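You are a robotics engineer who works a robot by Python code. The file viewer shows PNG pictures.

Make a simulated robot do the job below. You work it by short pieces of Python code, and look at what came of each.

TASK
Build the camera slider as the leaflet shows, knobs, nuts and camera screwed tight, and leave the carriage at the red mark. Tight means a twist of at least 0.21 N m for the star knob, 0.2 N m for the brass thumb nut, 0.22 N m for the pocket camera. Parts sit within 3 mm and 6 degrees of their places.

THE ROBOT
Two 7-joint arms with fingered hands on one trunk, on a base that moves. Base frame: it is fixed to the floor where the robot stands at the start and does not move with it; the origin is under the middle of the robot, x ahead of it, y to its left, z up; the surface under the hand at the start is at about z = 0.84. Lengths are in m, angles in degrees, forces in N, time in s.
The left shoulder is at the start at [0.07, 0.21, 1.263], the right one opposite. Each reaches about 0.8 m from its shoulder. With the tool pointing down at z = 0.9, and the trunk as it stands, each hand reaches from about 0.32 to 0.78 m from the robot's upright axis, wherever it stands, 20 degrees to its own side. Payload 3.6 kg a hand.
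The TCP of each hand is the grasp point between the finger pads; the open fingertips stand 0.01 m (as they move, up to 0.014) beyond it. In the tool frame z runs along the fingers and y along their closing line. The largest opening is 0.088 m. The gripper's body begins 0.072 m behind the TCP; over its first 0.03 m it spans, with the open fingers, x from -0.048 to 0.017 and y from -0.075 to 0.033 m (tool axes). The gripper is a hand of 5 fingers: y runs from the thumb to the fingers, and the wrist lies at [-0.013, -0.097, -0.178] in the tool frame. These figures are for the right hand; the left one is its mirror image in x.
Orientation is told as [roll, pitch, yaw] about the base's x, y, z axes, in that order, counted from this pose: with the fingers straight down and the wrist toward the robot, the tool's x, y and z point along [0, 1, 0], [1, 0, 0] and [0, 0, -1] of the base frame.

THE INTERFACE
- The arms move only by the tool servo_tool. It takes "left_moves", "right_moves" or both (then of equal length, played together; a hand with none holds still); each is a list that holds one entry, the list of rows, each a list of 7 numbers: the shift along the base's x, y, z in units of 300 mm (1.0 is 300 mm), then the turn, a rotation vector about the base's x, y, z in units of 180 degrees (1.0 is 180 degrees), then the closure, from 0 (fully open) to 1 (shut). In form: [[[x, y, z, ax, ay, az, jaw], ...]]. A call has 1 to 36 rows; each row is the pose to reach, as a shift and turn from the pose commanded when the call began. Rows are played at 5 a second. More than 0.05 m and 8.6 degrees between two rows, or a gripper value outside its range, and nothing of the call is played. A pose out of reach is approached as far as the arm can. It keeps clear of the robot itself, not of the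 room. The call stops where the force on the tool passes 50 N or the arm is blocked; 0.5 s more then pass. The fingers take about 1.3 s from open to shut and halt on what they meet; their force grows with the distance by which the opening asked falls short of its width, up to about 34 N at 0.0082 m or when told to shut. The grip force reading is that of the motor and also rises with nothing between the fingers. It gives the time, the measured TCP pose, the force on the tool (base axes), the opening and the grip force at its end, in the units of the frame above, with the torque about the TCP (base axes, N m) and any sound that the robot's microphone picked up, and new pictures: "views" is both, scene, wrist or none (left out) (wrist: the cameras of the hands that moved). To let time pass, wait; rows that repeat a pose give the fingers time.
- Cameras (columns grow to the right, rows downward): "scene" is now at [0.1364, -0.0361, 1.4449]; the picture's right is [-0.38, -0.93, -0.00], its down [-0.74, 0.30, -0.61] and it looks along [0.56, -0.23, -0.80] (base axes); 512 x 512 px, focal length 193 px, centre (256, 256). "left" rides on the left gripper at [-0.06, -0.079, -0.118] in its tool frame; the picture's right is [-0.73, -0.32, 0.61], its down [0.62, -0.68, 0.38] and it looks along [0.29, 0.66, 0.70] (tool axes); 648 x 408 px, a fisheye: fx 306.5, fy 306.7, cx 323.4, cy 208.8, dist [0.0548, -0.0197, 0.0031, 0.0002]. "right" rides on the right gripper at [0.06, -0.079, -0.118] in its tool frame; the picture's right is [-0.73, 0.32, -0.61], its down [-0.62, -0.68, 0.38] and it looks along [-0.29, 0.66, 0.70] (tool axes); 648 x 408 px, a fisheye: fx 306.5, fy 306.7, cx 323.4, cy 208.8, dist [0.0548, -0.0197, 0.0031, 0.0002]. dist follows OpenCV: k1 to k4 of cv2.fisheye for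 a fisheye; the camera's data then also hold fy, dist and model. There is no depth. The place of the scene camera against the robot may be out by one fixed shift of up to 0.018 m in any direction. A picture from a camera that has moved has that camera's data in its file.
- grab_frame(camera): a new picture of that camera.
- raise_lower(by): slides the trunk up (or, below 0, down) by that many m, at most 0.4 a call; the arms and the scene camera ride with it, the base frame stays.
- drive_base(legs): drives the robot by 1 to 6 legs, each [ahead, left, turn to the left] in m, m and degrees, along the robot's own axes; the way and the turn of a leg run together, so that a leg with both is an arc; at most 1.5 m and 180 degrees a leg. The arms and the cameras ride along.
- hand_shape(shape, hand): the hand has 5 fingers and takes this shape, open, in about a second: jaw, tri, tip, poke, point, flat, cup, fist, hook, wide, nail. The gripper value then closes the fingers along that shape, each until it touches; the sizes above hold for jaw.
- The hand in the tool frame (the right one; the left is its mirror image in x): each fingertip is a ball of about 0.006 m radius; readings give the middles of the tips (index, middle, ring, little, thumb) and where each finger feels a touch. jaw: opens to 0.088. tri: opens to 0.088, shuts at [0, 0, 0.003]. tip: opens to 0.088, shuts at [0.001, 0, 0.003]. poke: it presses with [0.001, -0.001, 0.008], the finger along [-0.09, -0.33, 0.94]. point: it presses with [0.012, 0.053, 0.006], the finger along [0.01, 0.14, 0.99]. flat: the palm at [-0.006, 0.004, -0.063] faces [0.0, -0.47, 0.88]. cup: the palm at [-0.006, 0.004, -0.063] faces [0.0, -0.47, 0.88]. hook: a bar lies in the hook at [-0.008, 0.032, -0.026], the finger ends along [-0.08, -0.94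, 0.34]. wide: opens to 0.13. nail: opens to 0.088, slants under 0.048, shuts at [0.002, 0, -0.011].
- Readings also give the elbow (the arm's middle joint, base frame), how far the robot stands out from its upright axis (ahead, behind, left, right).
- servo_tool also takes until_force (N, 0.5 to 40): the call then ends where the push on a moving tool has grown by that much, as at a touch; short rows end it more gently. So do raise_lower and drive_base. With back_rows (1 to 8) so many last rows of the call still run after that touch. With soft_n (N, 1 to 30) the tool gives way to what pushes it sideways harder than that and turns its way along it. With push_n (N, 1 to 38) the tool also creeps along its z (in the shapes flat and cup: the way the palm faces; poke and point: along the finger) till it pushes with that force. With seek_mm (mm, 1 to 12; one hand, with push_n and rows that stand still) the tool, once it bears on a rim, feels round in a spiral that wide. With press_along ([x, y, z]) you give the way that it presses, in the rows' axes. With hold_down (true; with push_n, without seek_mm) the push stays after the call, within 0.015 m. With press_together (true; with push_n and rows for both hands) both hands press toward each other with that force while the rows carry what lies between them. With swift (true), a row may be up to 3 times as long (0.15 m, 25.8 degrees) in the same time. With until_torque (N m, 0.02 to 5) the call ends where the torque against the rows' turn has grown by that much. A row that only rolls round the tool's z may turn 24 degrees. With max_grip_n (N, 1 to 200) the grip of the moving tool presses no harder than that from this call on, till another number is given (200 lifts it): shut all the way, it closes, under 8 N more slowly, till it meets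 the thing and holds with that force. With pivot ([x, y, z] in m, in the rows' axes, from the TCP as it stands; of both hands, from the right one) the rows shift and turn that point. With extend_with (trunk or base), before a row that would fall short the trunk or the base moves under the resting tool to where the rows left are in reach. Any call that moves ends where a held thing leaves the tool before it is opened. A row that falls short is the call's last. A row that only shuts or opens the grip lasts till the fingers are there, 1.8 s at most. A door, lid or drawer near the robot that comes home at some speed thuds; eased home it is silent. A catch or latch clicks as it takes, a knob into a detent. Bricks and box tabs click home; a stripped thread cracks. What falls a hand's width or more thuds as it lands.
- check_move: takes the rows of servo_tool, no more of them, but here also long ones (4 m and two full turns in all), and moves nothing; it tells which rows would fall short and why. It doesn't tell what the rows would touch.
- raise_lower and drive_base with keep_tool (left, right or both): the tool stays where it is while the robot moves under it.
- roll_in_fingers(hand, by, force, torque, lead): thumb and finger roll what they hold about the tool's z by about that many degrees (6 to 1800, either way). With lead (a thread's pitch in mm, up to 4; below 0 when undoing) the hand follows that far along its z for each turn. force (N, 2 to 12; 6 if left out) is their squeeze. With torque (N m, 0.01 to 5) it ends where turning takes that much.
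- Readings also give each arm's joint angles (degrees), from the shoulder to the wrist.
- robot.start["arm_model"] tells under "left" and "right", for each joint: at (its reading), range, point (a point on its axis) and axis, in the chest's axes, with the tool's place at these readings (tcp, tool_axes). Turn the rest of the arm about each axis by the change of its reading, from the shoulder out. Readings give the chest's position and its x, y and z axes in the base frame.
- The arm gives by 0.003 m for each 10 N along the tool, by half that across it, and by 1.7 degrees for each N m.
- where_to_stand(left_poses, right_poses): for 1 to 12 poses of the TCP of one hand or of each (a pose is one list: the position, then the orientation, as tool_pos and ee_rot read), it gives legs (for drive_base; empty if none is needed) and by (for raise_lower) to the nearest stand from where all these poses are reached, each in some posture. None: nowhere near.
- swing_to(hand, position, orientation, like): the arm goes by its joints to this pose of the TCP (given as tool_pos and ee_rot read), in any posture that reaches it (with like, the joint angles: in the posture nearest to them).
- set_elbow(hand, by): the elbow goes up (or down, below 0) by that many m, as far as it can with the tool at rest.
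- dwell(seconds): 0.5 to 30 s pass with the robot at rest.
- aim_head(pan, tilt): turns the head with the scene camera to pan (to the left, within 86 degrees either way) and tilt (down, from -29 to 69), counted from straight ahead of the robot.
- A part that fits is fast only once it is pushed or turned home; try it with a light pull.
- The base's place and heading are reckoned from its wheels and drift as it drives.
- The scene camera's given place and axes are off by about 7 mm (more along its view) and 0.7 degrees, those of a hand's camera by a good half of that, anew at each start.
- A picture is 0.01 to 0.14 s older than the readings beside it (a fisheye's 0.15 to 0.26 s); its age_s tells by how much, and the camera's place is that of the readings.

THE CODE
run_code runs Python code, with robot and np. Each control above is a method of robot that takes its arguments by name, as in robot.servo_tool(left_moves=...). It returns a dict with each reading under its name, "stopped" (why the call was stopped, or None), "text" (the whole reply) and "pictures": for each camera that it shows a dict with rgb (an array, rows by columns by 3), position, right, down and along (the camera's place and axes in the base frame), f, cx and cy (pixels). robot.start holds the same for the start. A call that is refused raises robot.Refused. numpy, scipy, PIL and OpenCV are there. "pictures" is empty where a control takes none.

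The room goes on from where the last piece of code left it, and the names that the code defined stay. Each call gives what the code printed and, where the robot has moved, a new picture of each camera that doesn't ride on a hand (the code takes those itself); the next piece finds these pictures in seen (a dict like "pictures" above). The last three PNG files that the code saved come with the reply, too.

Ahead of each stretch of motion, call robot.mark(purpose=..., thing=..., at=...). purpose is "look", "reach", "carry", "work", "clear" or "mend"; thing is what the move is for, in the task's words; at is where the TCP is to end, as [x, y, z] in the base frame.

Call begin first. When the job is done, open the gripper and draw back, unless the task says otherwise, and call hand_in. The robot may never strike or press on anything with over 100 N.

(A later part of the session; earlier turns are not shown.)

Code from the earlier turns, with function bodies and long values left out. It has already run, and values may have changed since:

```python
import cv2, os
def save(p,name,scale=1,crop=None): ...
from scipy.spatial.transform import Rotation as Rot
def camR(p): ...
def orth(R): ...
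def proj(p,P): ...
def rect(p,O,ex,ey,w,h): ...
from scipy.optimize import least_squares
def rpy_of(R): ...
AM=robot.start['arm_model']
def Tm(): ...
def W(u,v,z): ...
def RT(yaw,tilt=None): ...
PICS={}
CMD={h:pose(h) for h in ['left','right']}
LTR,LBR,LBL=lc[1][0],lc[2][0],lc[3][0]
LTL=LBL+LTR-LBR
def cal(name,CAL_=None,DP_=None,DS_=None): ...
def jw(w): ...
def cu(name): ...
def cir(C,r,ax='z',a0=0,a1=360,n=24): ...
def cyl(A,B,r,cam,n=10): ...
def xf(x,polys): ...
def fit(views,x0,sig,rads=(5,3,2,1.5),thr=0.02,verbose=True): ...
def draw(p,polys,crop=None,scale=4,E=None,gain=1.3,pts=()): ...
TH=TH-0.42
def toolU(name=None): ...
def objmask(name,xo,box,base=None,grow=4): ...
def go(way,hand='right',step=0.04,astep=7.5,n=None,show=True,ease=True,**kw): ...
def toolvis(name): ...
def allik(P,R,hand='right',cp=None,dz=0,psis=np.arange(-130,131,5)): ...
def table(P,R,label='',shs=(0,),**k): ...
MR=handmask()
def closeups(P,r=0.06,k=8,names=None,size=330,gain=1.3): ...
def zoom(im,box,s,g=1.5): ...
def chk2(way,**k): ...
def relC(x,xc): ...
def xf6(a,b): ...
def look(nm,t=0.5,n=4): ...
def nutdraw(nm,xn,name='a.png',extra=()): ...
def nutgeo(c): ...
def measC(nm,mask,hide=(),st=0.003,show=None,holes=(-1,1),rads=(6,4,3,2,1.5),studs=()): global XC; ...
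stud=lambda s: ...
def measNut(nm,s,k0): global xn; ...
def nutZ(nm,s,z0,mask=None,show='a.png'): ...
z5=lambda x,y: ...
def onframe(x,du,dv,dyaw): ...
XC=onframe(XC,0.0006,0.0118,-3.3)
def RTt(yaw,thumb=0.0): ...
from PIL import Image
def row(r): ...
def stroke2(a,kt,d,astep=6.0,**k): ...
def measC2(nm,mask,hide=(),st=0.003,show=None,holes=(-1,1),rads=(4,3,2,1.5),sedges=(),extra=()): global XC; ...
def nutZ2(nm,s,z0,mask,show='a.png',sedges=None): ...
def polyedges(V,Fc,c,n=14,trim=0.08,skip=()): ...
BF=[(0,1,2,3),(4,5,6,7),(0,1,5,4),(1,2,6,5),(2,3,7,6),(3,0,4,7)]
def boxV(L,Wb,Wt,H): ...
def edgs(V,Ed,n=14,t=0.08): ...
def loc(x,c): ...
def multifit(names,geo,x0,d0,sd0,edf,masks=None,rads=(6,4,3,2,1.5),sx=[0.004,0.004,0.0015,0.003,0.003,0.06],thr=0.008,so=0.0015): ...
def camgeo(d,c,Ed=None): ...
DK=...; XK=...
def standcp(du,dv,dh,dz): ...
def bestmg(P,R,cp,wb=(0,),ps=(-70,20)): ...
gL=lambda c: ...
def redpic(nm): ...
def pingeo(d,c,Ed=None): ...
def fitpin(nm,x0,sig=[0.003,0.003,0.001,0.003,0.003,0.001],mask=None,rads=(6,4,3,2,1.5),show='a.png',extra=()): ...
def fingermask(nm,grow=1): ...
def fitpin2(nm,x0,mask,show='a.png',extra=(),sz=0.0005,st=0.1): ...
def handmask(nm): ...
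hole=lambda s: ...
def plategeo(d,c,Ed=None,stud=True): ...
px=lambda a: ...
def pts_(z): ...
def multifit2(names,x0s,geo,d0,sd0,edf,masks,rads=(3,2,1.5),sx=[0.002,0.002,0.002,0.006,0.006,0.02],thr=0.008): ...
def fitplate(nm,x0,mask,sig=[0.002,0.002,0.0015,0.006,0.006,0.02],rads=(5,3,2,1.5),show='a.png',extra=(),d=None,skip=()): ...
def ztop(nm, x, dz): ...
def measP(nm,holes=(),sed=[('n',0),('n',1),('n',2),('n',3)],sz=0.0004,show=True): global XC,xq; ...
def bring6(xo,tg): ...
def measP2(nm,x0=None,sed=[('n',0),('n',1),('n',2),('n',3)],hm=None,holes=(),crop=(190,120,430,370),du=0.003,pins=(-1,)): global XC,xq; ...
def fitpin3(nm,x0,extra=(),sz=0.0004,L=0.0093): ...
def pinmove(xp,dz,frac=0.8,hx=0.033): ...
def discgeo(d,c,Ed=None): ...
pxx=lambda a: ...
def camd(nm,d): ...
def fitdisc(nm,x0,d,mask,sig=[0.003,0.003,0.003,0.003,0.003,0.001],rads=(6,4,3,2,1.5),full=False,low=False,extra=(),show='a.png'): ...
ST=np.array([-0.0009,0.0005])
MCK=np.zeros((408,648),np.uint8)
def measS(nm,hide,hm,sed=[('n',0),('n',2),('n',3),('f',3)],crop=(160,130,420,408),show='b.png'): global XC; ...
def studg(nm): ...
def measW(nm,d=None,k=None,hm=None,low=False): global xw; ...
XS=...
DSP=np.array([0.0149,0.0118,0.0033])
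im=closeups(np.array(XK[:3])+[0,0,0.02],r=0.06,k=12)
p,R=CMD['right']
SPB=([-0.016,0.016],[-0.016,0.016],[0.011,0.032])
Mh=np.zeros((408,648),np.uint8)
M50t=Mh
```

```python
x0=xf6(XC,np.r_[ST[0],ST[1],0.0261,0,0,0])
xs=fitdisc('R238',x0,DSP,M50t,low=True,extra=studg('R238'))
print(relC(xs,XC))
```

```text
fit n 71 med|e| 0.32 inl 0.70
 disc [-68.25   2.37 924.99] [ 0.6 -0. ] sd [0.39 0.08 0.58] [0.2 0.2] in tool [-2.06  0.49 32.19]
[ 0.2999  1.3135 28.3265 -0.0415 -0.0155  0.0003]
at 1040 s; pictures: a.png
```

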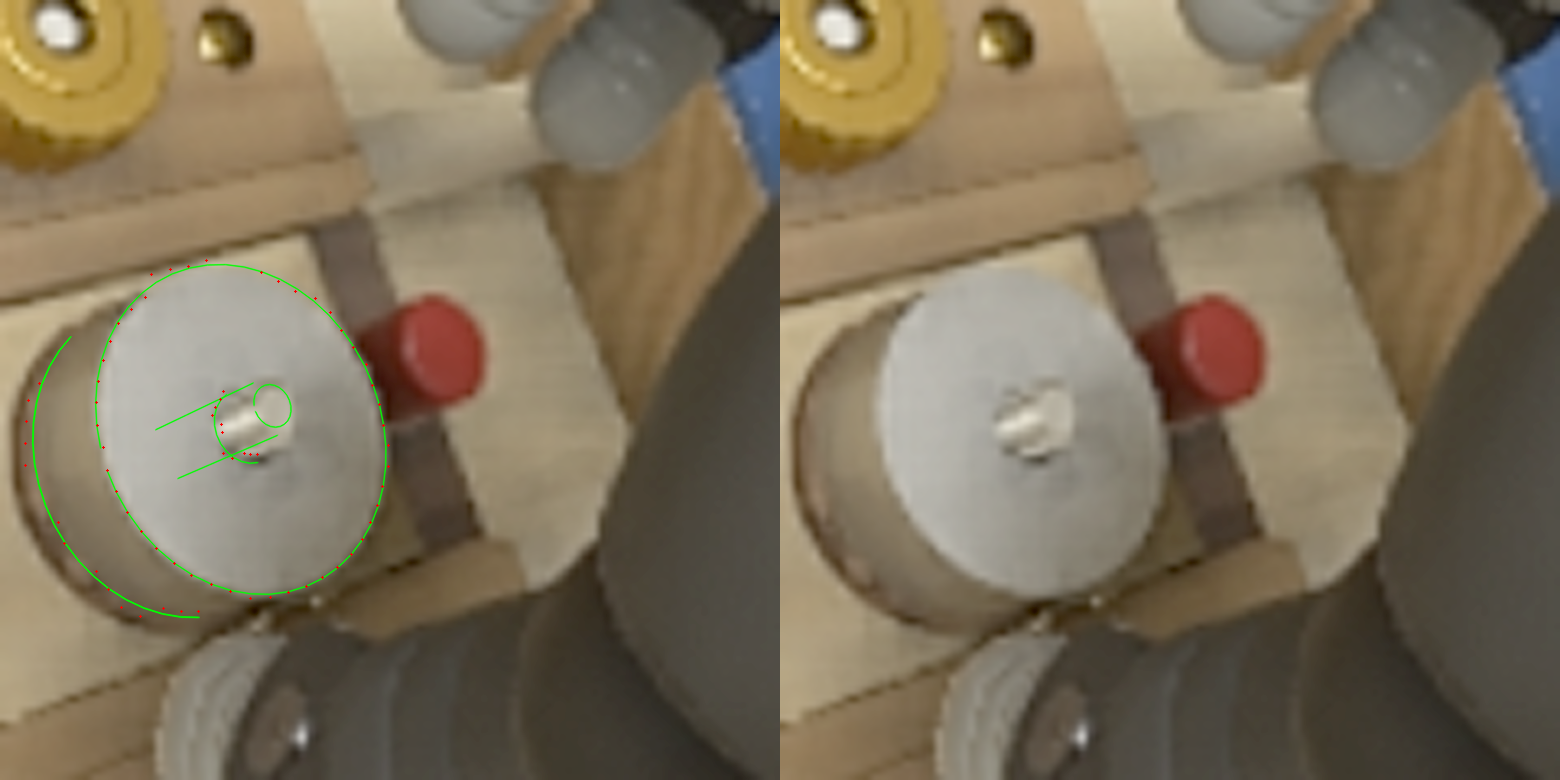

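```python
p=cu('R238')
for zt in (0.0255,0.0261,0.027,0.028):
    def g(x,c):
        xo=xf6(XC,np.r_[x[0],x[1],zt,0,0,0]); return xf(xo,[cir((0,0,0),x[2],n=60)])
    x,sd,E=fit([(lambda x:p,g,M50t)],[ST[0],0.001,0.015],[0.002,0.002,0.002],rads=(4,3,2,1.5),thr=0.008)
    print(zt,(x*1000).round(2),(sd*1000).round(2))
# stud top in this picture
def ray(nm,uv):
    p=cu(nm)
    f=lambda ab:proj(p,p['position']+orth(camR(p))@np.array([ab[0],ab[1],1.0]))-uv
    s=least_squares(f,[0,0]); d=orth(camR(p))@np.array([s.x[0],s.x[1],1.0]); return p['position'],d/np.linalg.norm(d)
def onz(nm,uv,z,xo=None):
    c,d=ray(nm,np.array(uv,float))
    if xo is not None:
        Ri=Rot.from_rotvec(xo[3:]).inv(); c=Ri.apply(c-xo[:3]); d=Ri.apply(d)
    return c+d*(z-c[2])/d[2]
for z in(0.030,0.0313,0.032): print(z,onz('R238',(230+615/10-0.5,230+480/10-0.5),z,XC)*1000)
print([ (k,np.round(toolU(k)[0]*1000)) for k in list(PICS)[-22:]])
```

```text
fit n 57 med|e| 0.16 inl 0.93
0.0255 [-1.69  1.24 15.06] [0.07 0.08 0.05]
fit n 57 med|e| 0.16 inl 0.93
0.0261 [-1.27  1.28 15.  ] [0.07 0.08 0.05]
fit n 57 med|e| 0.16 inl 0.93
0.027 [-0.65  1.33 14.9 ] [0.07 0.08 0.05]
fit n 57 med|e| 0.17 inl 0.93
0.028 [ 0.05  1.4  14.8 ] [0.07 0.08 0.05]
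0.03 [-1.4155  0.6333 30.    ]
0.0313 [-0.4826  0.7238 31.3   ]
0.032 [ 0.0198  0.7725 32.    ]
[('R217', array([461., 257., 880.])), ('R218', array([461., 257., 897.])), ('R219', array([-40.,  -2., 929.])), ('R220', array([-38.,   0., 926.])), ('R221', array([-38.,   0., 926.])), ('R222', array([-36.,  -2., 918.])), ('R223', array([-32.,  -1., 948.])), ('R224', array([368., 249., 877.])), ('R225', array([366., 251., 860.])), ('R226', array([366., 252., 858.])), ('R227', array([367., 251., 872.])), ('R228', array([-71.,  -1., 937.])), ('R229', array([-70.,   1., 934.])), ('R230', array([-69.,   1., 918.])), ('R231', array([-66.,   3., 954.])), ('R232', array([484., 448., 885.])), ('R233', array([482., 447., 853.])), ('R234', array([482., 448., 852.])), ('R235', array([-70.,  -3., 944.])), ('R236', array([-68.,  -1., 941.])), ('R237', array([-70.,  -0., 923.])), ('R238', array([-65.,   2., 958.]))]
at 1040 s; pictures: none, as the robot has not moved
```

```python
ST=np.array([-0.0008,0.0007])
print(AM['right'] if isinstance(AM,dict) and 'right' in AM else AM)
for yaw in(-20,0,20,40,60,90,120,150,180,200,220,240):
    table(W(-0.069,0.002,0.96),RT(yaw),'car yaw %d'%yaw)
```

```text
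{'at': [25.72, 112.27, -20.02, 131.03, 86.65, -51.85, 40.47], 'range': [[-66.0, 170.0], [-23.0, 147.0], [-147.0, 147.0], [2.0, 144.0], [-164.0, 164.0], [-81.0, 81.0], [-172.0, 172.0]], 'point': [[0.0677, -0.1406, 0.0005], [0.0677, -0.2086, 0.0006], [0.0525, -0.2937, 0.0321], [0.0457, -0.4961, 0.1092], [0.1401, -0.4714, 0.1069], [0.3085, -0.3705, 0.0809], [0.3418, -0.3706, 0.0371]], 'axis': [[0.0, -1.0, 0.0014], [-0.9001, -0.0006, -0.4356], [-0.1651, -0.9249, 0.3424], [-0.0706, 0.3573, 0.9313], [0.8505, 0.5095, -0.131], [0.5163, -0.7606, 0.3937], [0.6047, -0.0018, -0.7965]], 'slides': [False, False, False, False, False, False, False], 'tcp': [0.4061, -0.3583, -0.0966], 'tool_axes': [[0.0009, 1.0, -0.0016], [1.0, -0.0009, 0.0036], [0.0036, -0.0016, -1.0]]}
car yaw -20
car yaw 0
   sh0 N psi 80..80 best 80 mg 4 [  97.  -19. -130.   86.   76.  -77.  146.] [0.13 0.03 1.33]
   sh0 F psi 80..80 best 80 mg 4 [  97.  -19. -130.   86. -104.   77.  -34.] [0.13 0.03 1.33]
car yaw 20
   sh0 N psi 70..90 best 80 mg 8 [  99.  -15. -131.   95.   63.  -69.  137.] [0.14 0.05 1.34]
   sh0 F psi 70..90 best 80 mg 8 [  99.  -15. -131.   95. -117.   69.  -43.] [0.14 0.05 1.34]
car yaw 40
   sh0 N psi 45..95 best 70 mg 16 [  96.   -6. -128.  101.   47.  -65.  123.] [0.17 0.09 1.32]
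   sh0 F psi 45..95 best 70 mg 16 [  96.   -6. -128.  101. -133.   65.  -57.] [0.17 0.09 1.32]
car yaw 60
   sh0 N psi 5..90 best 55 mg 23 [  90.    5. -122.  104.   37.  -58.  100.] [0.21 0.12 1.29]
   sh0 F psi 5..90 best 60 mg 21 [  93.    3. -126.  104. -142.   55.  -76.] [0.2  0.12 1.31]
car yaw 90
   sh0 N psi -40..80 best 30 mg 37 [  77.   17. -107.  102.   44.  -44.   50.] [0.27 0.15 1.23]
   sh0 F psi -20..80 best 30 mg 28 [  77.   17. -107.  102. -136.   44. -130.] [0.27 0.15 1.23]
car yaw 120
   sh0 N psi -40..65 best 20 mg 41 [  73.   18. -100.   92.   80.  -39.  -11.] [0.28 0.14 1.22]
   sh0 N psi 75..75 best 75 mg 2 [ 105.   -3. -145.   92. -152.   -6. -103.] [0.19 0.1  1.37]
   sh0 F psi -40..25 best -20 mg 14 [  44.   14.  -63.   92. -120.   67.  156.] [0.3  0.08 1.1 ]
   sh0 F psi 50..75 best 60 mg 13 [  98.    5. -134.   92.  -63.   10.  158.] [0.22 0.13 1.33]
car yaw 150
   sh0 N psi -20..55 best 30 mg 33 [  81.   10. -110.   77.  122.  -46.  -66.] [0.24 0.13 1.25]
   sh0 F psi -20..70 best 30 mg 33 [  81.   10. -110.   77.  -58.   46.  114.] [0.24 0.13 1.25]
car yaw 180
   sh0 N psi 10..55 best 45 mg 17 [  86.   -4. -122.   59.  146.  -64. -105.] [0.18 0.09 1.27]
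   sh0 F psi 10..70 best 50 mg 18 [  88.   -5. -126.   59.  -29.   63.   73.] [0.17 0.09 1.28]
car yaw 200
   sh0 N psi 50..60 best 60 mg 4 [  88.  -15. -135.   47.  157.  -77. -126.] [0.14 0.05 1.28]
   sh0 F psi 50..70 best 65 mg 5 [  89.  -16. -139.   47.  -18.   76.   52.] [0.14 0.05 1.28]
car yaw 220
car yaw 240
at 1040 s; pictures: none, as the robot has not moved
```

```python
def bestmg(P,R,dz=0,wb=0,cp=None):
    o=[x for x in allik(P,R,dz=dz,cp=cp,psis=np.arange(-60,111,10)) if x[1]==0 and x[2]==wb]
    if not o: return (-99,0)
    b=max(o,key=lambda x:x[3]); return (int(b[3]),int(b[0]))
yaws=list(range(-30,226,15)); print('         ',yaws)
for u in(-0.069,-0.002):
    for dz in(-0.15,-0.08,0,0.05,0.09):
        print(u,dz,[bestmg(W(u,0.002,0.958),RT(y),dz)[0] for y in yaws])
```

```text
[-30, -15, 0, 15, 30, 45, 60, 75, 90, 105, 120, 135, 150, 165, 180, 195, 210, 225]
-0.069 -0.15 [-3, 0, 6, 10, 13, 21, 26, 30, 32, 36, 39, 38, 28, 17, 9, 0, -7, -13]
-0.069 -0.08 [-4, -1, 3, 9, 12, 19, 24, 30, 35, 38, 41, 37, 32, 23, 14, 5, -3, -10]
-0.069 0 [-2, 0, 3, 7, 10, 17, 21, 29, 36, 39, 40, 37, 32, 24, 15, 6, -1, -10]
-0.069 0.05 [-3, 0, 3, 7, 10, 17, 22, 31, 38, 40, 39, 36, 30, 23, 15, 5, -7, -99]
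-0.069 0.09 [-4, 0, 3, 7, 11, 16, 24, 34, 38, 38, 37, 33, 29, 22, 12, -99, -99, -99]
-0.002 -0.15 [4, 7, 9, 12, 19, 17, 15, 16, 18, 22, 27, 33, 32, 22, 16, 7, 2, -1]
-0.002 -0.08 [3, 5, 8, 12, 14, 16, 18, 19, 21, 25, 30, 36, 32, 29, 18, 12, 6, 1]
-0.002 0 [1, 4, 6, 9, 10, 13, 18, 25, 28, 32, 37, 39, 35, 29, 23, 16, 10, 6]
-0.002 0.05 [1, 4, 6, 8, 9, 12, 18, 27, 34, 38, 43, 40, 37, 28, 23, 16, 10, 5]
-0.002 0.09 [1, 4, 6, 5, 9, 13, 19, 30, 40, 43, 45, 41, 38, 29, 22, 15, 9, 4]
at 1040 s; pictures: none, as the robot has not moved
```

```python
def leaf(nm,res=0.0003):
    p=cal(nm); ex=(LTR-LTL); ey=(LBL-LTL); w=int(np.linalg.norm(ex)/res); h=int(np.linalg.norm(ey)/res)
    return rect(p,LTL,ex/w,ey/h,w,h)
cands=[]
for nm in PICS:
    p=cal(nm); Pq=LTL+(LTR-LTL)*0.85+(LBL-LTL)*0.6; uv=proj(p,Pq); d=np.linalg.norm(p['position']-Pq)
    H_,W_=p['rgb'].shape[:2]
    if 15<uv[0]<W_-15 and 15<uv[1]<H_-15 and (Pq-p['position'])@p['along']>0 and (p['cam']!='right' or not MR[int(uv[1]),int(uv[0])]):
        a=np.linalg.norm(proj(p,Pq+(LTR-LTL)*0.01)-uv)*np.linalg.norm(proj(p,Pq+(LBL-LTL)*0.01)-uv); cands.append((round(a,1),nm))
cands.sort(reverse=True); print(cands[:12])
save(leaf(cands[0][1]),'a.png'); save(leaf(cands[1][1]),'b.png'); save(np.array(Image.open('lf.png')),'c.png')
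```

```text
[(np.float64(16.5), 'R151'), (np.float64(15.8), 'R150'), (np.float64(15.8), 'R149'), (np.float64(15.8), 'R148'), (np.float64(15.8), 'R147'), (np.float64(15.8), 'R146'), (np.float64(15.6), 'R145'), (np.float64(13.3), 'R186'), (np.float64(13.3), 'R185'), (np.float64(12.4), 'R57'), (np.float64(9.4), 'R171'), (np.float64(9.4), 'R170')]
at 1040 s; pictures: a.png, b.png, c.png
```

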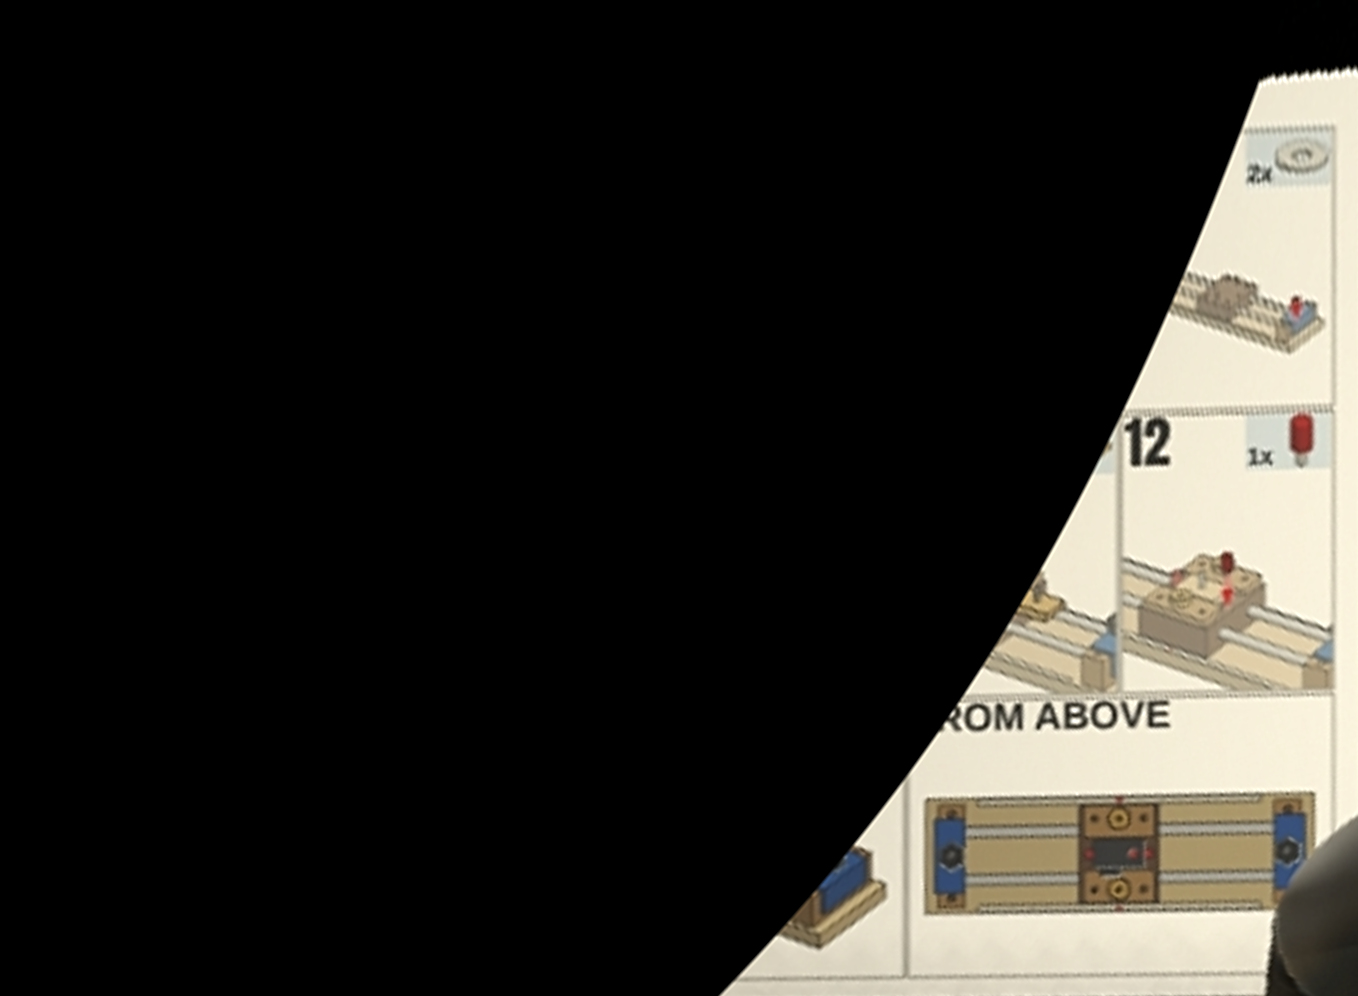

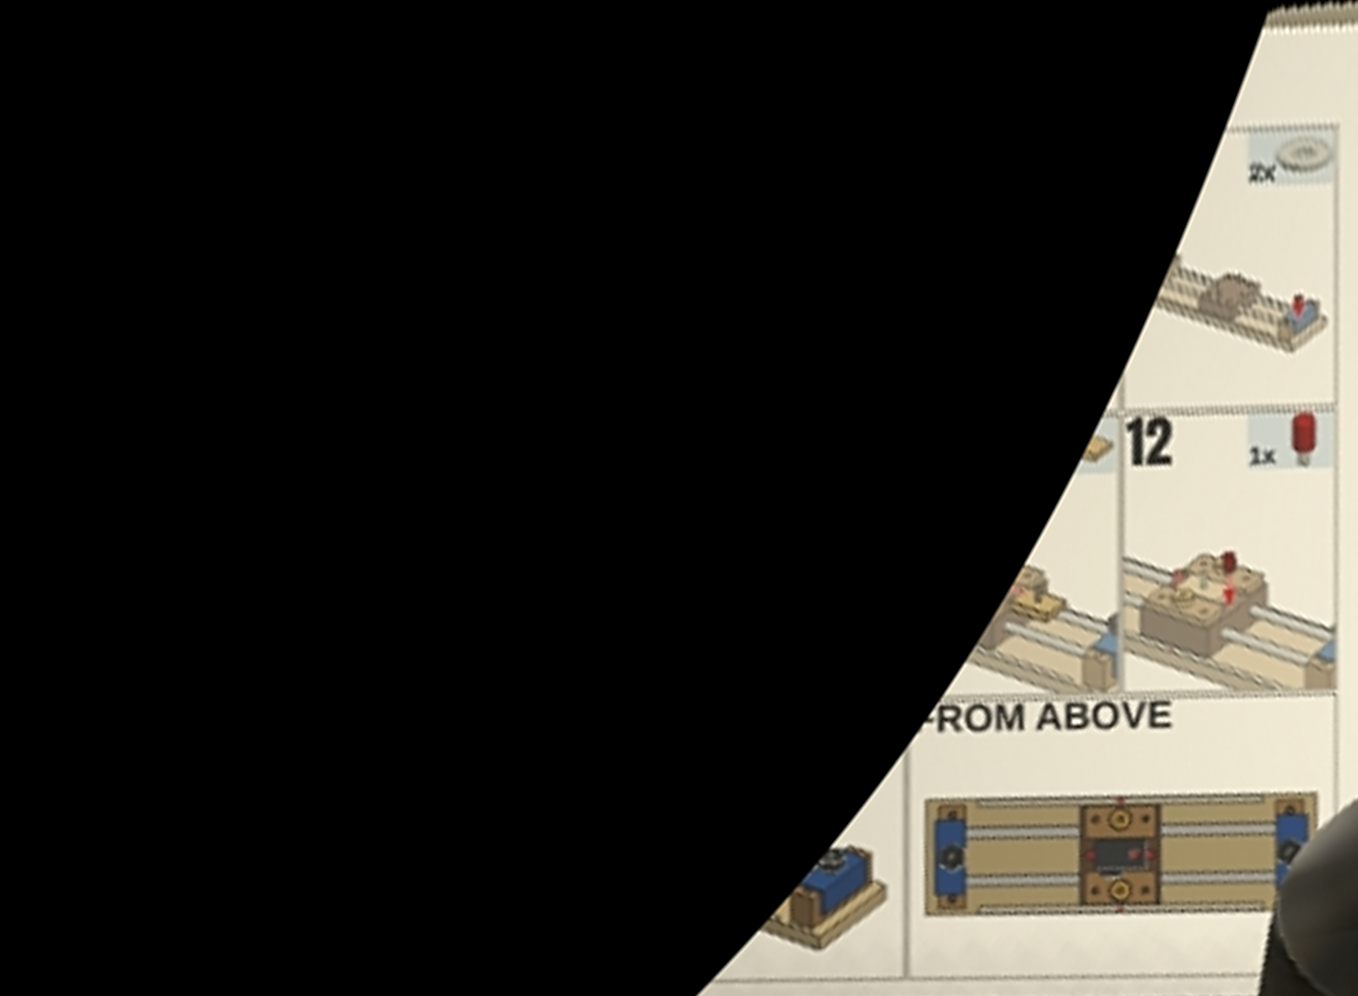

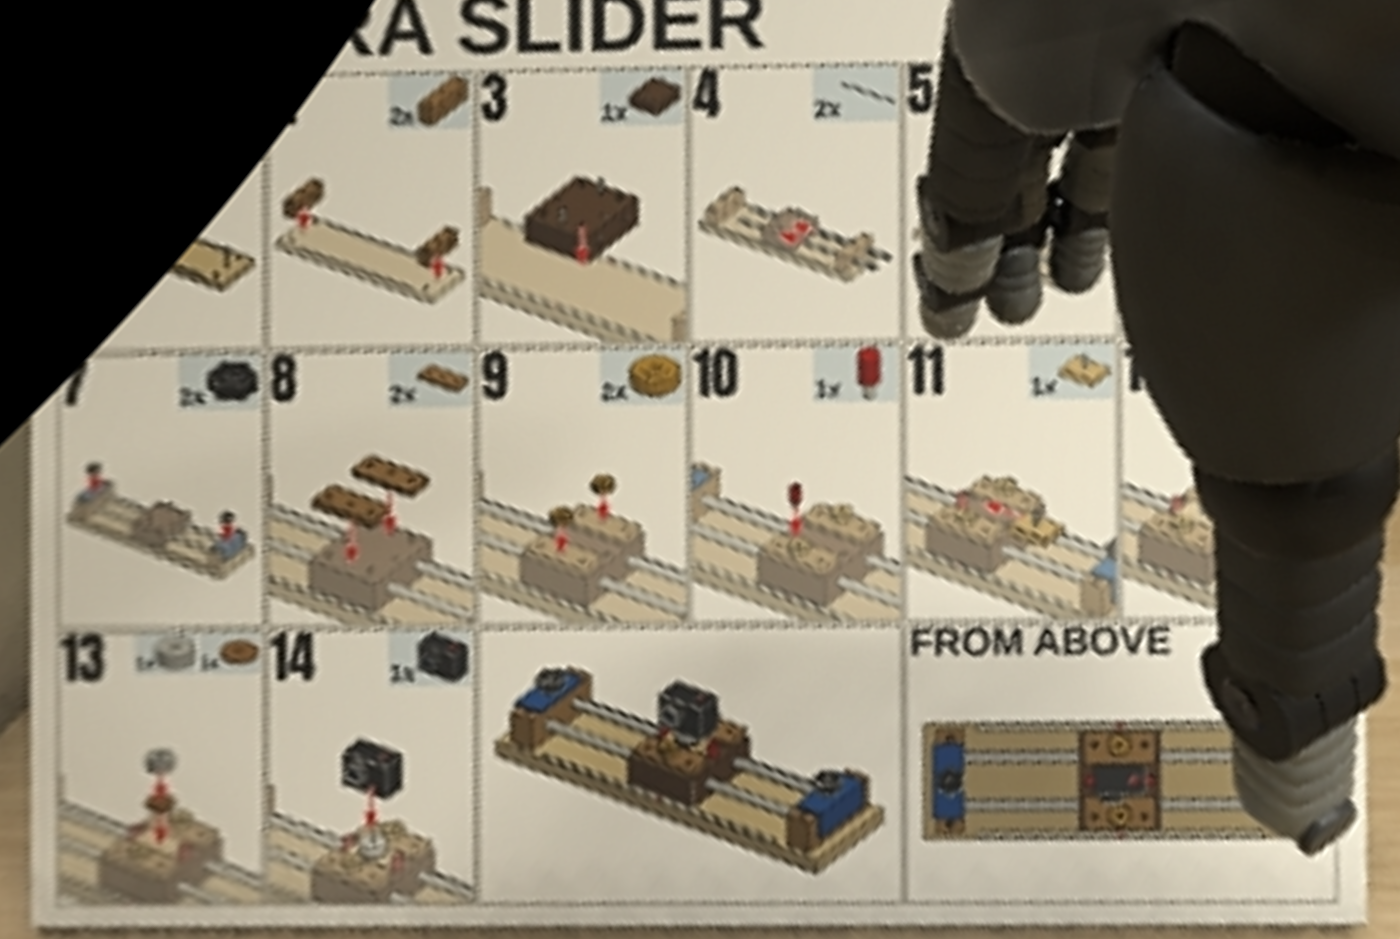

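```python
save(np.vstack([np.hstack([PICS['R232']['rgb'],PICS['R216']['rgb']]),np.hstack([PICS['R92']['rgb'],PICS['R196']['rgb']])]),'a.png')
for nm in('R232','R216','R92','R196'): print(nm,toolU(nm)[0],rpy_of(PICS[nm]['tR'])[2]-TH)
XK1=XK.copy(); XK1[:2]+=[-0.001,0.0035]
way=[(W(-0.05,0.01,0.995),RTt(125,1.5),None),(W(0.15,0.08,1.01),RTt(70,1.5),jw(0.07)),(W(0.38,0.25,1.0),RTt(0,1.5),jw(0.078)),(W(0.54,0.415,0.955),RTt(-52,1.5),None),(W(XK1[0],XK1[1],0.918),RTt(-57,1.5),None,0.02)]
r=chk2(way); print(r['text'][:900])
```

```text
R232 [0.4843 0.4484 0.8852] 19.788979672944485
R216 [0.4588 0.2591 0.8979] 50.08897967294449
R92 [0.6149 0.2599 0.8419] 6.688979672944484
R196 [0.4234 0.2511 0.9035] 45.28897967294449
30 right hand would fall short: row 27 (row 27: joint 6 at its end (1 is at the shoulder); short by 0.023 m and 230.0 degrees; another posture of the arm reaches the last pose; with extend_with the robot looks for a place from which the rows are in reach)
right hand would fall short: row 27 (row 27: joint 6 at its end (1 is at the shoulder); short by 0.023 m and 230.0 degrees; another posture of the arm reaches the last pose; with extend_with the robot looks for a place from which the rows are in reach)
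right fingertips at the last pose, as now bent (base frame): [[0.626, -0.819, 0.915], [0.611, -0.821, 0.915], [0.592, -0.785, 0.964], [0.583, -0.786, 0.969], [0.608, -0.758, 0.914]]
at 1040 s; pictures: scene, a.png
```

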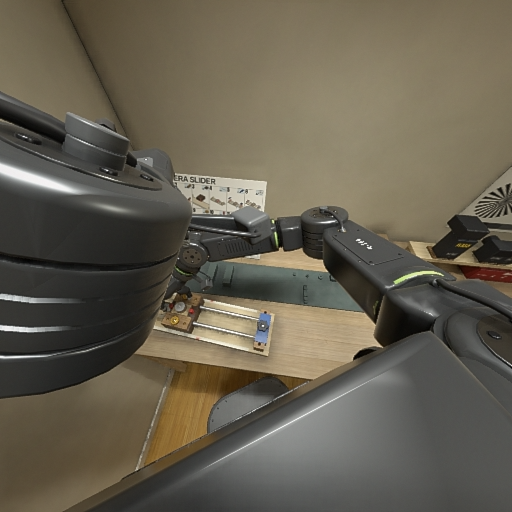

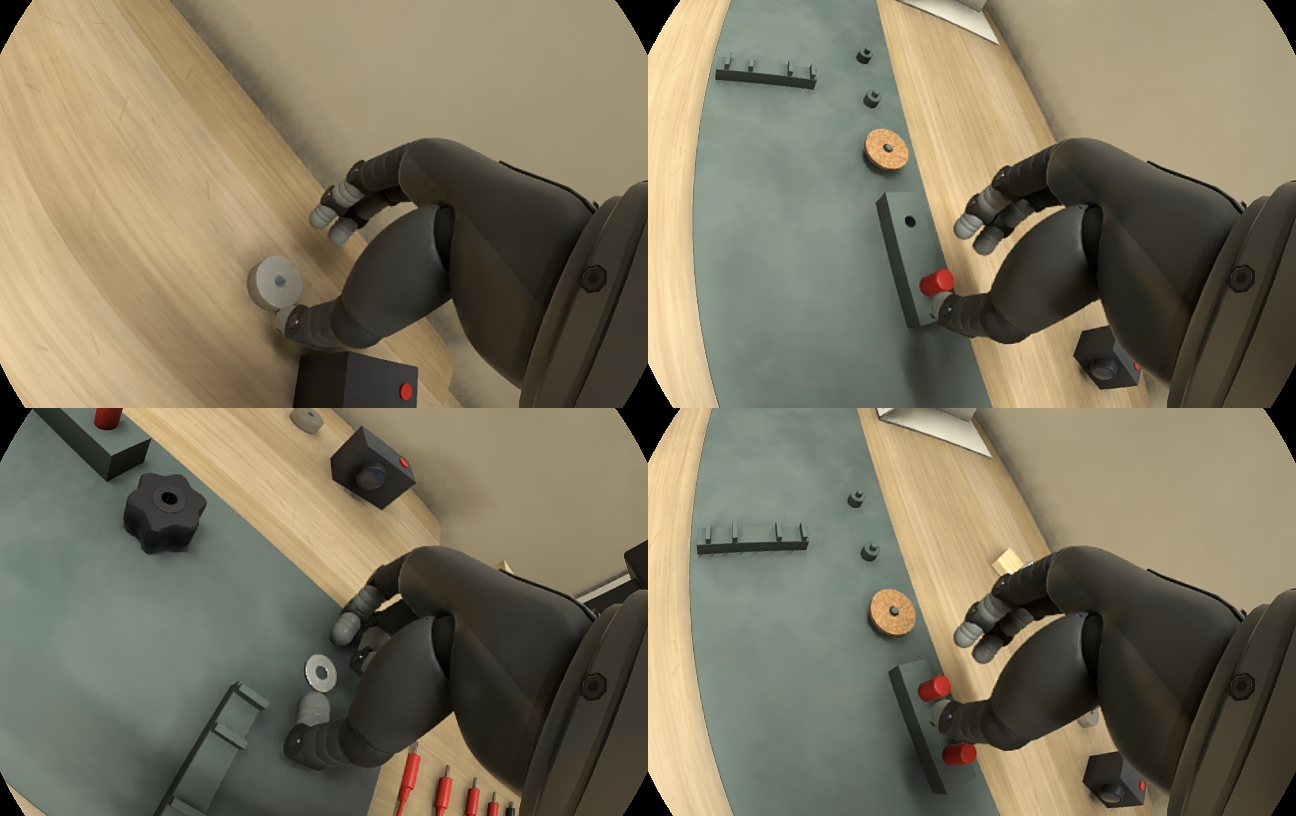

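```python
way=[(W(-0.05,0.01,0.995),RTt(125,1.5),None),(W(0.15,0.08,1.01),RTt(70,1.5),jw(0.07)),(W(0.38,0.25,1.0),RTt(5,1.5),jw(0.078)),(W(0.535,0.412,0.955),RTt(-42,1.5),None),(W(XK1[0]-0.002,XK1[1]-0.002,0.918),RTt(-49,1.5),None,0.025)]
r=chk2(way); print(r['text'][:500])
for yaw in(-49,-57): table(W(XK1[0],XK1[1],0.89),RT(yaw),'cam %d'%yaw)
```

```text
28 every row is in reach
every row is in reach
right fingertips at the last pose, as now bent (base frame): [[0.629, -0.814, 0.915], [0.615, -0.819, 0.915], [0.591, -0.786, 0.964], [0.582, -0.787, 0.969], [0.603, -0.757, 0.914]]
cam -49
   sh0 N psi -130..40 best 20 mg 35 [  65.   66. -108.   53.   60.  -46.   99.] [0.53 0.13 1.24]
   sh0 N psi 120..130 best 130 mg 10 [  80.   26.  137.   53. -129.  -15.   24.] [0.36 0.17 1.24]
   sh0 F psi -130..-100 best -130 mg 22 [  38.   20.   60.   53.  139.   56. -150.] [0.39 0.09 1.1 ]
   sh0 F psi -40..40 best 20 mg 35 [  65.   66. -108.   53. -120.   46.  -81.] [0.53 0.13 1.24]
   sh0 F psi 120..130 best 130 mg 10 [  80.   26.  137.   53.   51.   15. -156.] [0.36 0.17 1.24]
cam -57
   sh0 N psi -130..45 best 25 mg 32 [  69.   63. -115.   50.   66.  -49.  104.] [0.52 0.14 1.24]
   sh0 N psi 125..130 best 130 mg 10 [  79.   26.  137.   50. -149.  -20.   51.] [0.36 0.17 1.24]
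   sh0 F psi -130..-90 best -130 mg 23 [  40.   20.   59.   50.  132.   58. -138.] [0.39 0.1  1.11]
   sh0 F psi -40..45 best 25 mg 32 [  69.   63. -115.   50. -114.   49.  -76.] [0.52 0.14 1.24]
   sh0 F psi 125..130 best 130 mg 10 [  79.   26.  137.   50.   31.   20. -129.] [0.36 0.17 1.24]
at 1040 s; pictures: scene
```

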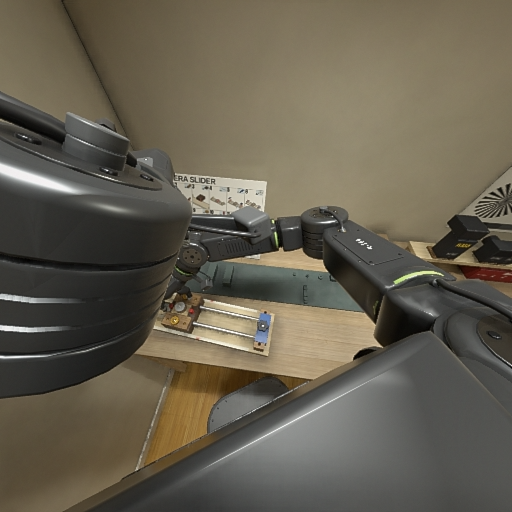

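```python
robot.mark(purpose='reach',thing='pocket camera',at=[float(x) for x in W(XK1[0],XK1[1],0.872)])
r=go(way); look('R239'); save(PICS['R239'],'a.png',2)
```

```text
t 1047.3 stopped: None
  right uvz [0.5585 0.4328 0.9168] rot [ -0.3  -1.3 -48.6] F(uvz) [-0.5 -0.  -0.5] T [-0.01 -0.    0.01] w 0.0768 gf 0.0 q [50.5, 71.6, -79.6, 62.1, 47.1, -56.4, 96.4]
   right joints allow a turn about the tool's z of : [40.0, -40.0]
  err mm [ 1.  -1.5 -1.2] deg [-0.36 -0.05  0.38] chest z 1.3118 elbow [0.5653 0.1095 1.2379]
at 1048 s; pictures: scene, a.png
```

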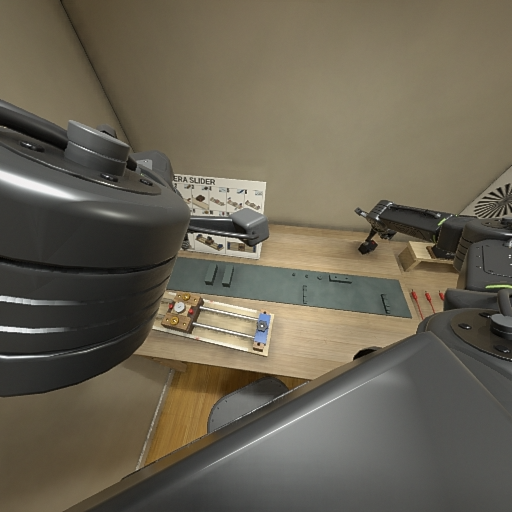

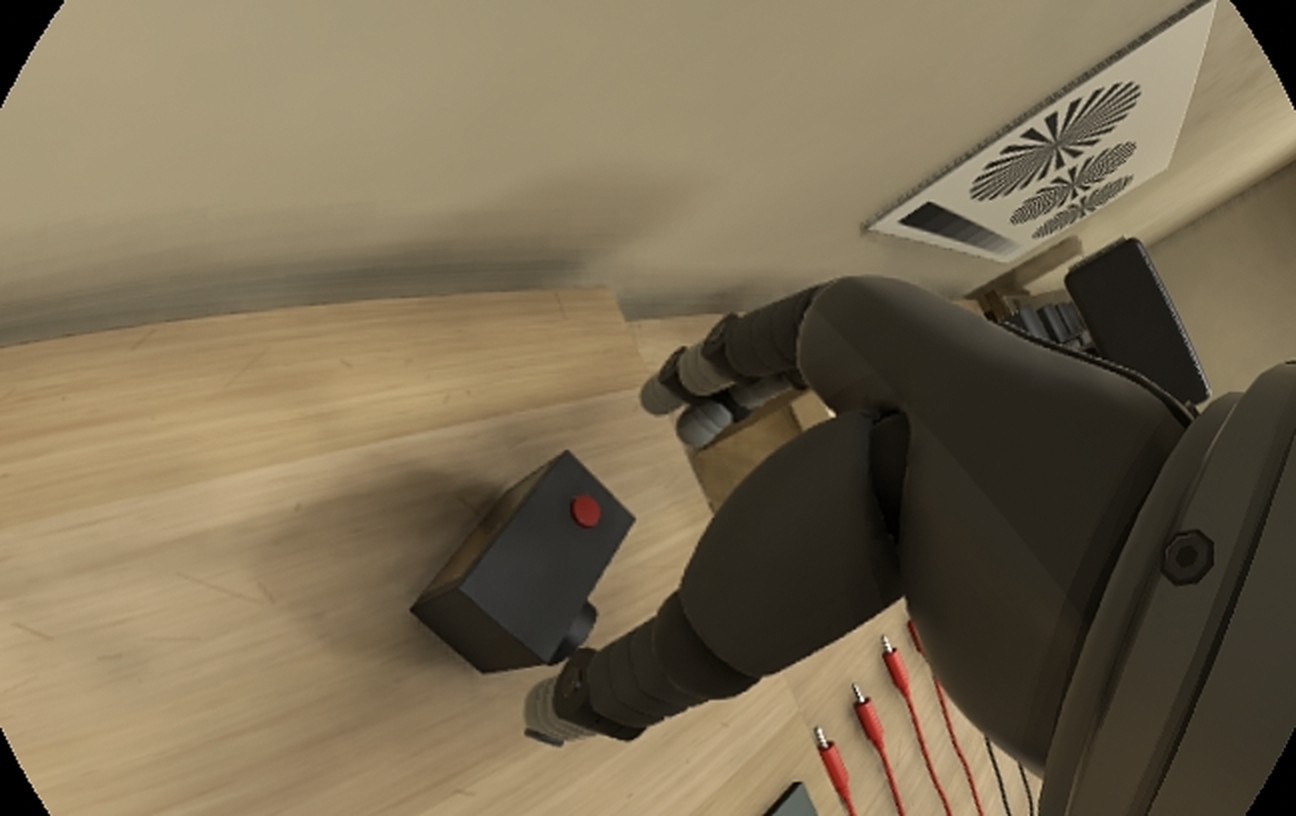

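```python
M77=np.zeros((408,648),np.uint8)
cv2.fillPoly(M77,[np.array([(316,198),(335,172),(358,154),(400,137),(440,132),(648,170),(648,408),(515,408),(450,305),(380,350),(320,373),(280,376),(258,366),(259,342),(285,322),(320,308),(338,292),(343,268),(362,240),(345,228),(333,215),(320,208)])],1)
def lensg(d,c,L=(-0.008,0.0205,0.011,0.010)):
    return []
LB=([-0.021,0.005],[-0.027,-0.0156],[0.007,0.033])
names=['R239','R232','R92','R216']
XKs=[XK1,XK1,XK,XK]
masks=[objmask('R239',XK1,LB,M77,1),objmask('R232',XK1,LB,M50t,1),objmask('R92',XK,LB,MR.astype(np.uint8),1),objmask('R216',XK,LB,M50t,1)]
edf=lambda d,c:polyedges(boxV(d[0],d[1],d[1],d[2]),BF,c)
X,d,im=multifit2(names,XKs,camgeo,DK,[0.001]*3,edf,masks,rads=(8,5,3,2,1.5),sx=[0.003,0.003,0.0007,0.006,0.006,0.04]); save(im,'a.png')
```

```text
fit n 348 med|e| 0.10 inl 0.95
dims [56.71 31.42 41.12] sd [0.18 0.13 0.14]
  R239 [558.6 436.5 842. ] [ 0.  0. 33.]
  R232 [559.1 435.5 842.4] [ 0.2 -0.  33.2]
  R92 [561.5 433.8 840.8] [ 0.4 -0.2 32.8]
  R216 [559.4 432.5 841.5] [ 0.3 -0.  33.1]
at 1048 s; pictures: a.png
```

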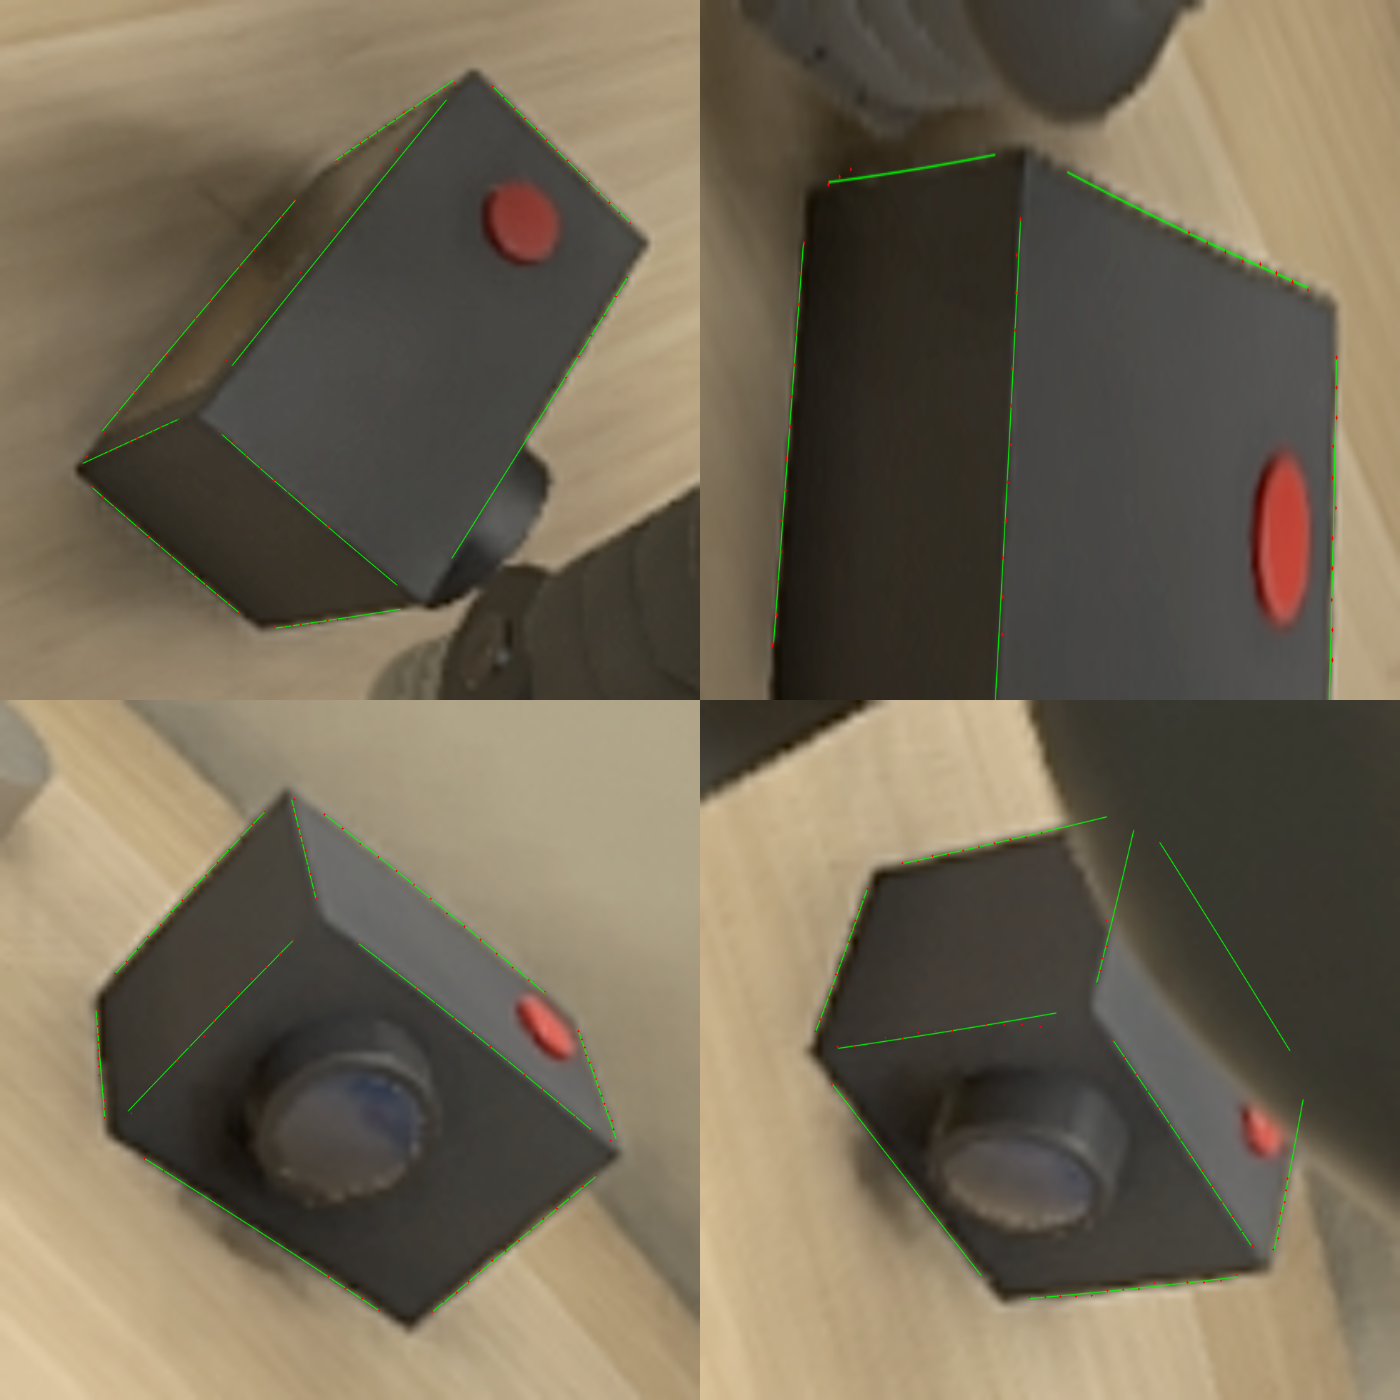

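```python
DK=d.copy(); XK2=X[0].copy(); XKall=X.copy()
def lensg(l,c):
    cx,cz,r,L=l; y0=-DK[1]/2
    return [cir((cx,y0-L,cz),r,ax='v',n=36)]+cyl((cx,y0-0.001,cz),(cx,y0-L+0.001,cz),r,c,6)
views=[]
for nm,x,m in (('R92',X[2],MR.astype(np.uint8)),('R216',X[3],M50t),('R239',X[0],objmask('R239',X[0],([-DK[0]/2,DK[0]/2],[-DK[1]/2,DK[1]/2],[0,DK[2]]),M77,1))):
    p=cu(nm); c=loc(x,p['position']); views.append((lambda z,p=p:p,lambda z,cc,x=x,c=c:xf(x,lensg(z,c)),m))
l,sd,E=fit(views,[-0.008,0.0205,0.0115,0.010],[0.002]*4,rads=(3,2,1.5),thr=0.006); print((l*1000).round(1),(sd*1000).round(2))
save(np.hstack([cv2.resize(draw(v[0](l),v[1](l,None),E=e,gain=1.8),(500,500)) for v,e in zip(views,E)]),'a.png')
print('button',onz('R239',(586/2,511/2),DK[2]+0.001,X[0])*1000)
t,R=toolvis('R236'); x0=np.r_[t+R@np.array([0,-0.002,-0.002]),0,0,0]
fitdisc('R236',x0,DSP,MCK,show='b.png',sig=[0.003,0.003,0.003,0.03,0.03,0.001]); print(PICS['R236']['state']['right_fingertips'])
```

```text
fit n 77 med|e| 0.39 inl 0.78
[-9.2 22.4 10.8  9.9] [0.18 0.14 0.09 0.13]
button [16.0968 -0.7924 42.1218]
fit n 24 med|e| 0.04 inl 1.00
 disc [-67.9    2.08 943.2 ] [-0.4 -0.4] sd [0.99 0.13 1.18] [1.4 1. ] in tool [-1.98 -2.8  -1.7 ]
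[[0.0073, 0.0149, 0.0039], [-0.0075, 0.0173, 0.0032], [-0.0214, -0.0041, -0.0533], [-0.0306, -0.0047, -0.058], [0.0002, -0.0176, 0.003]]
at 1048 s; pictures: a.png, b.png
```

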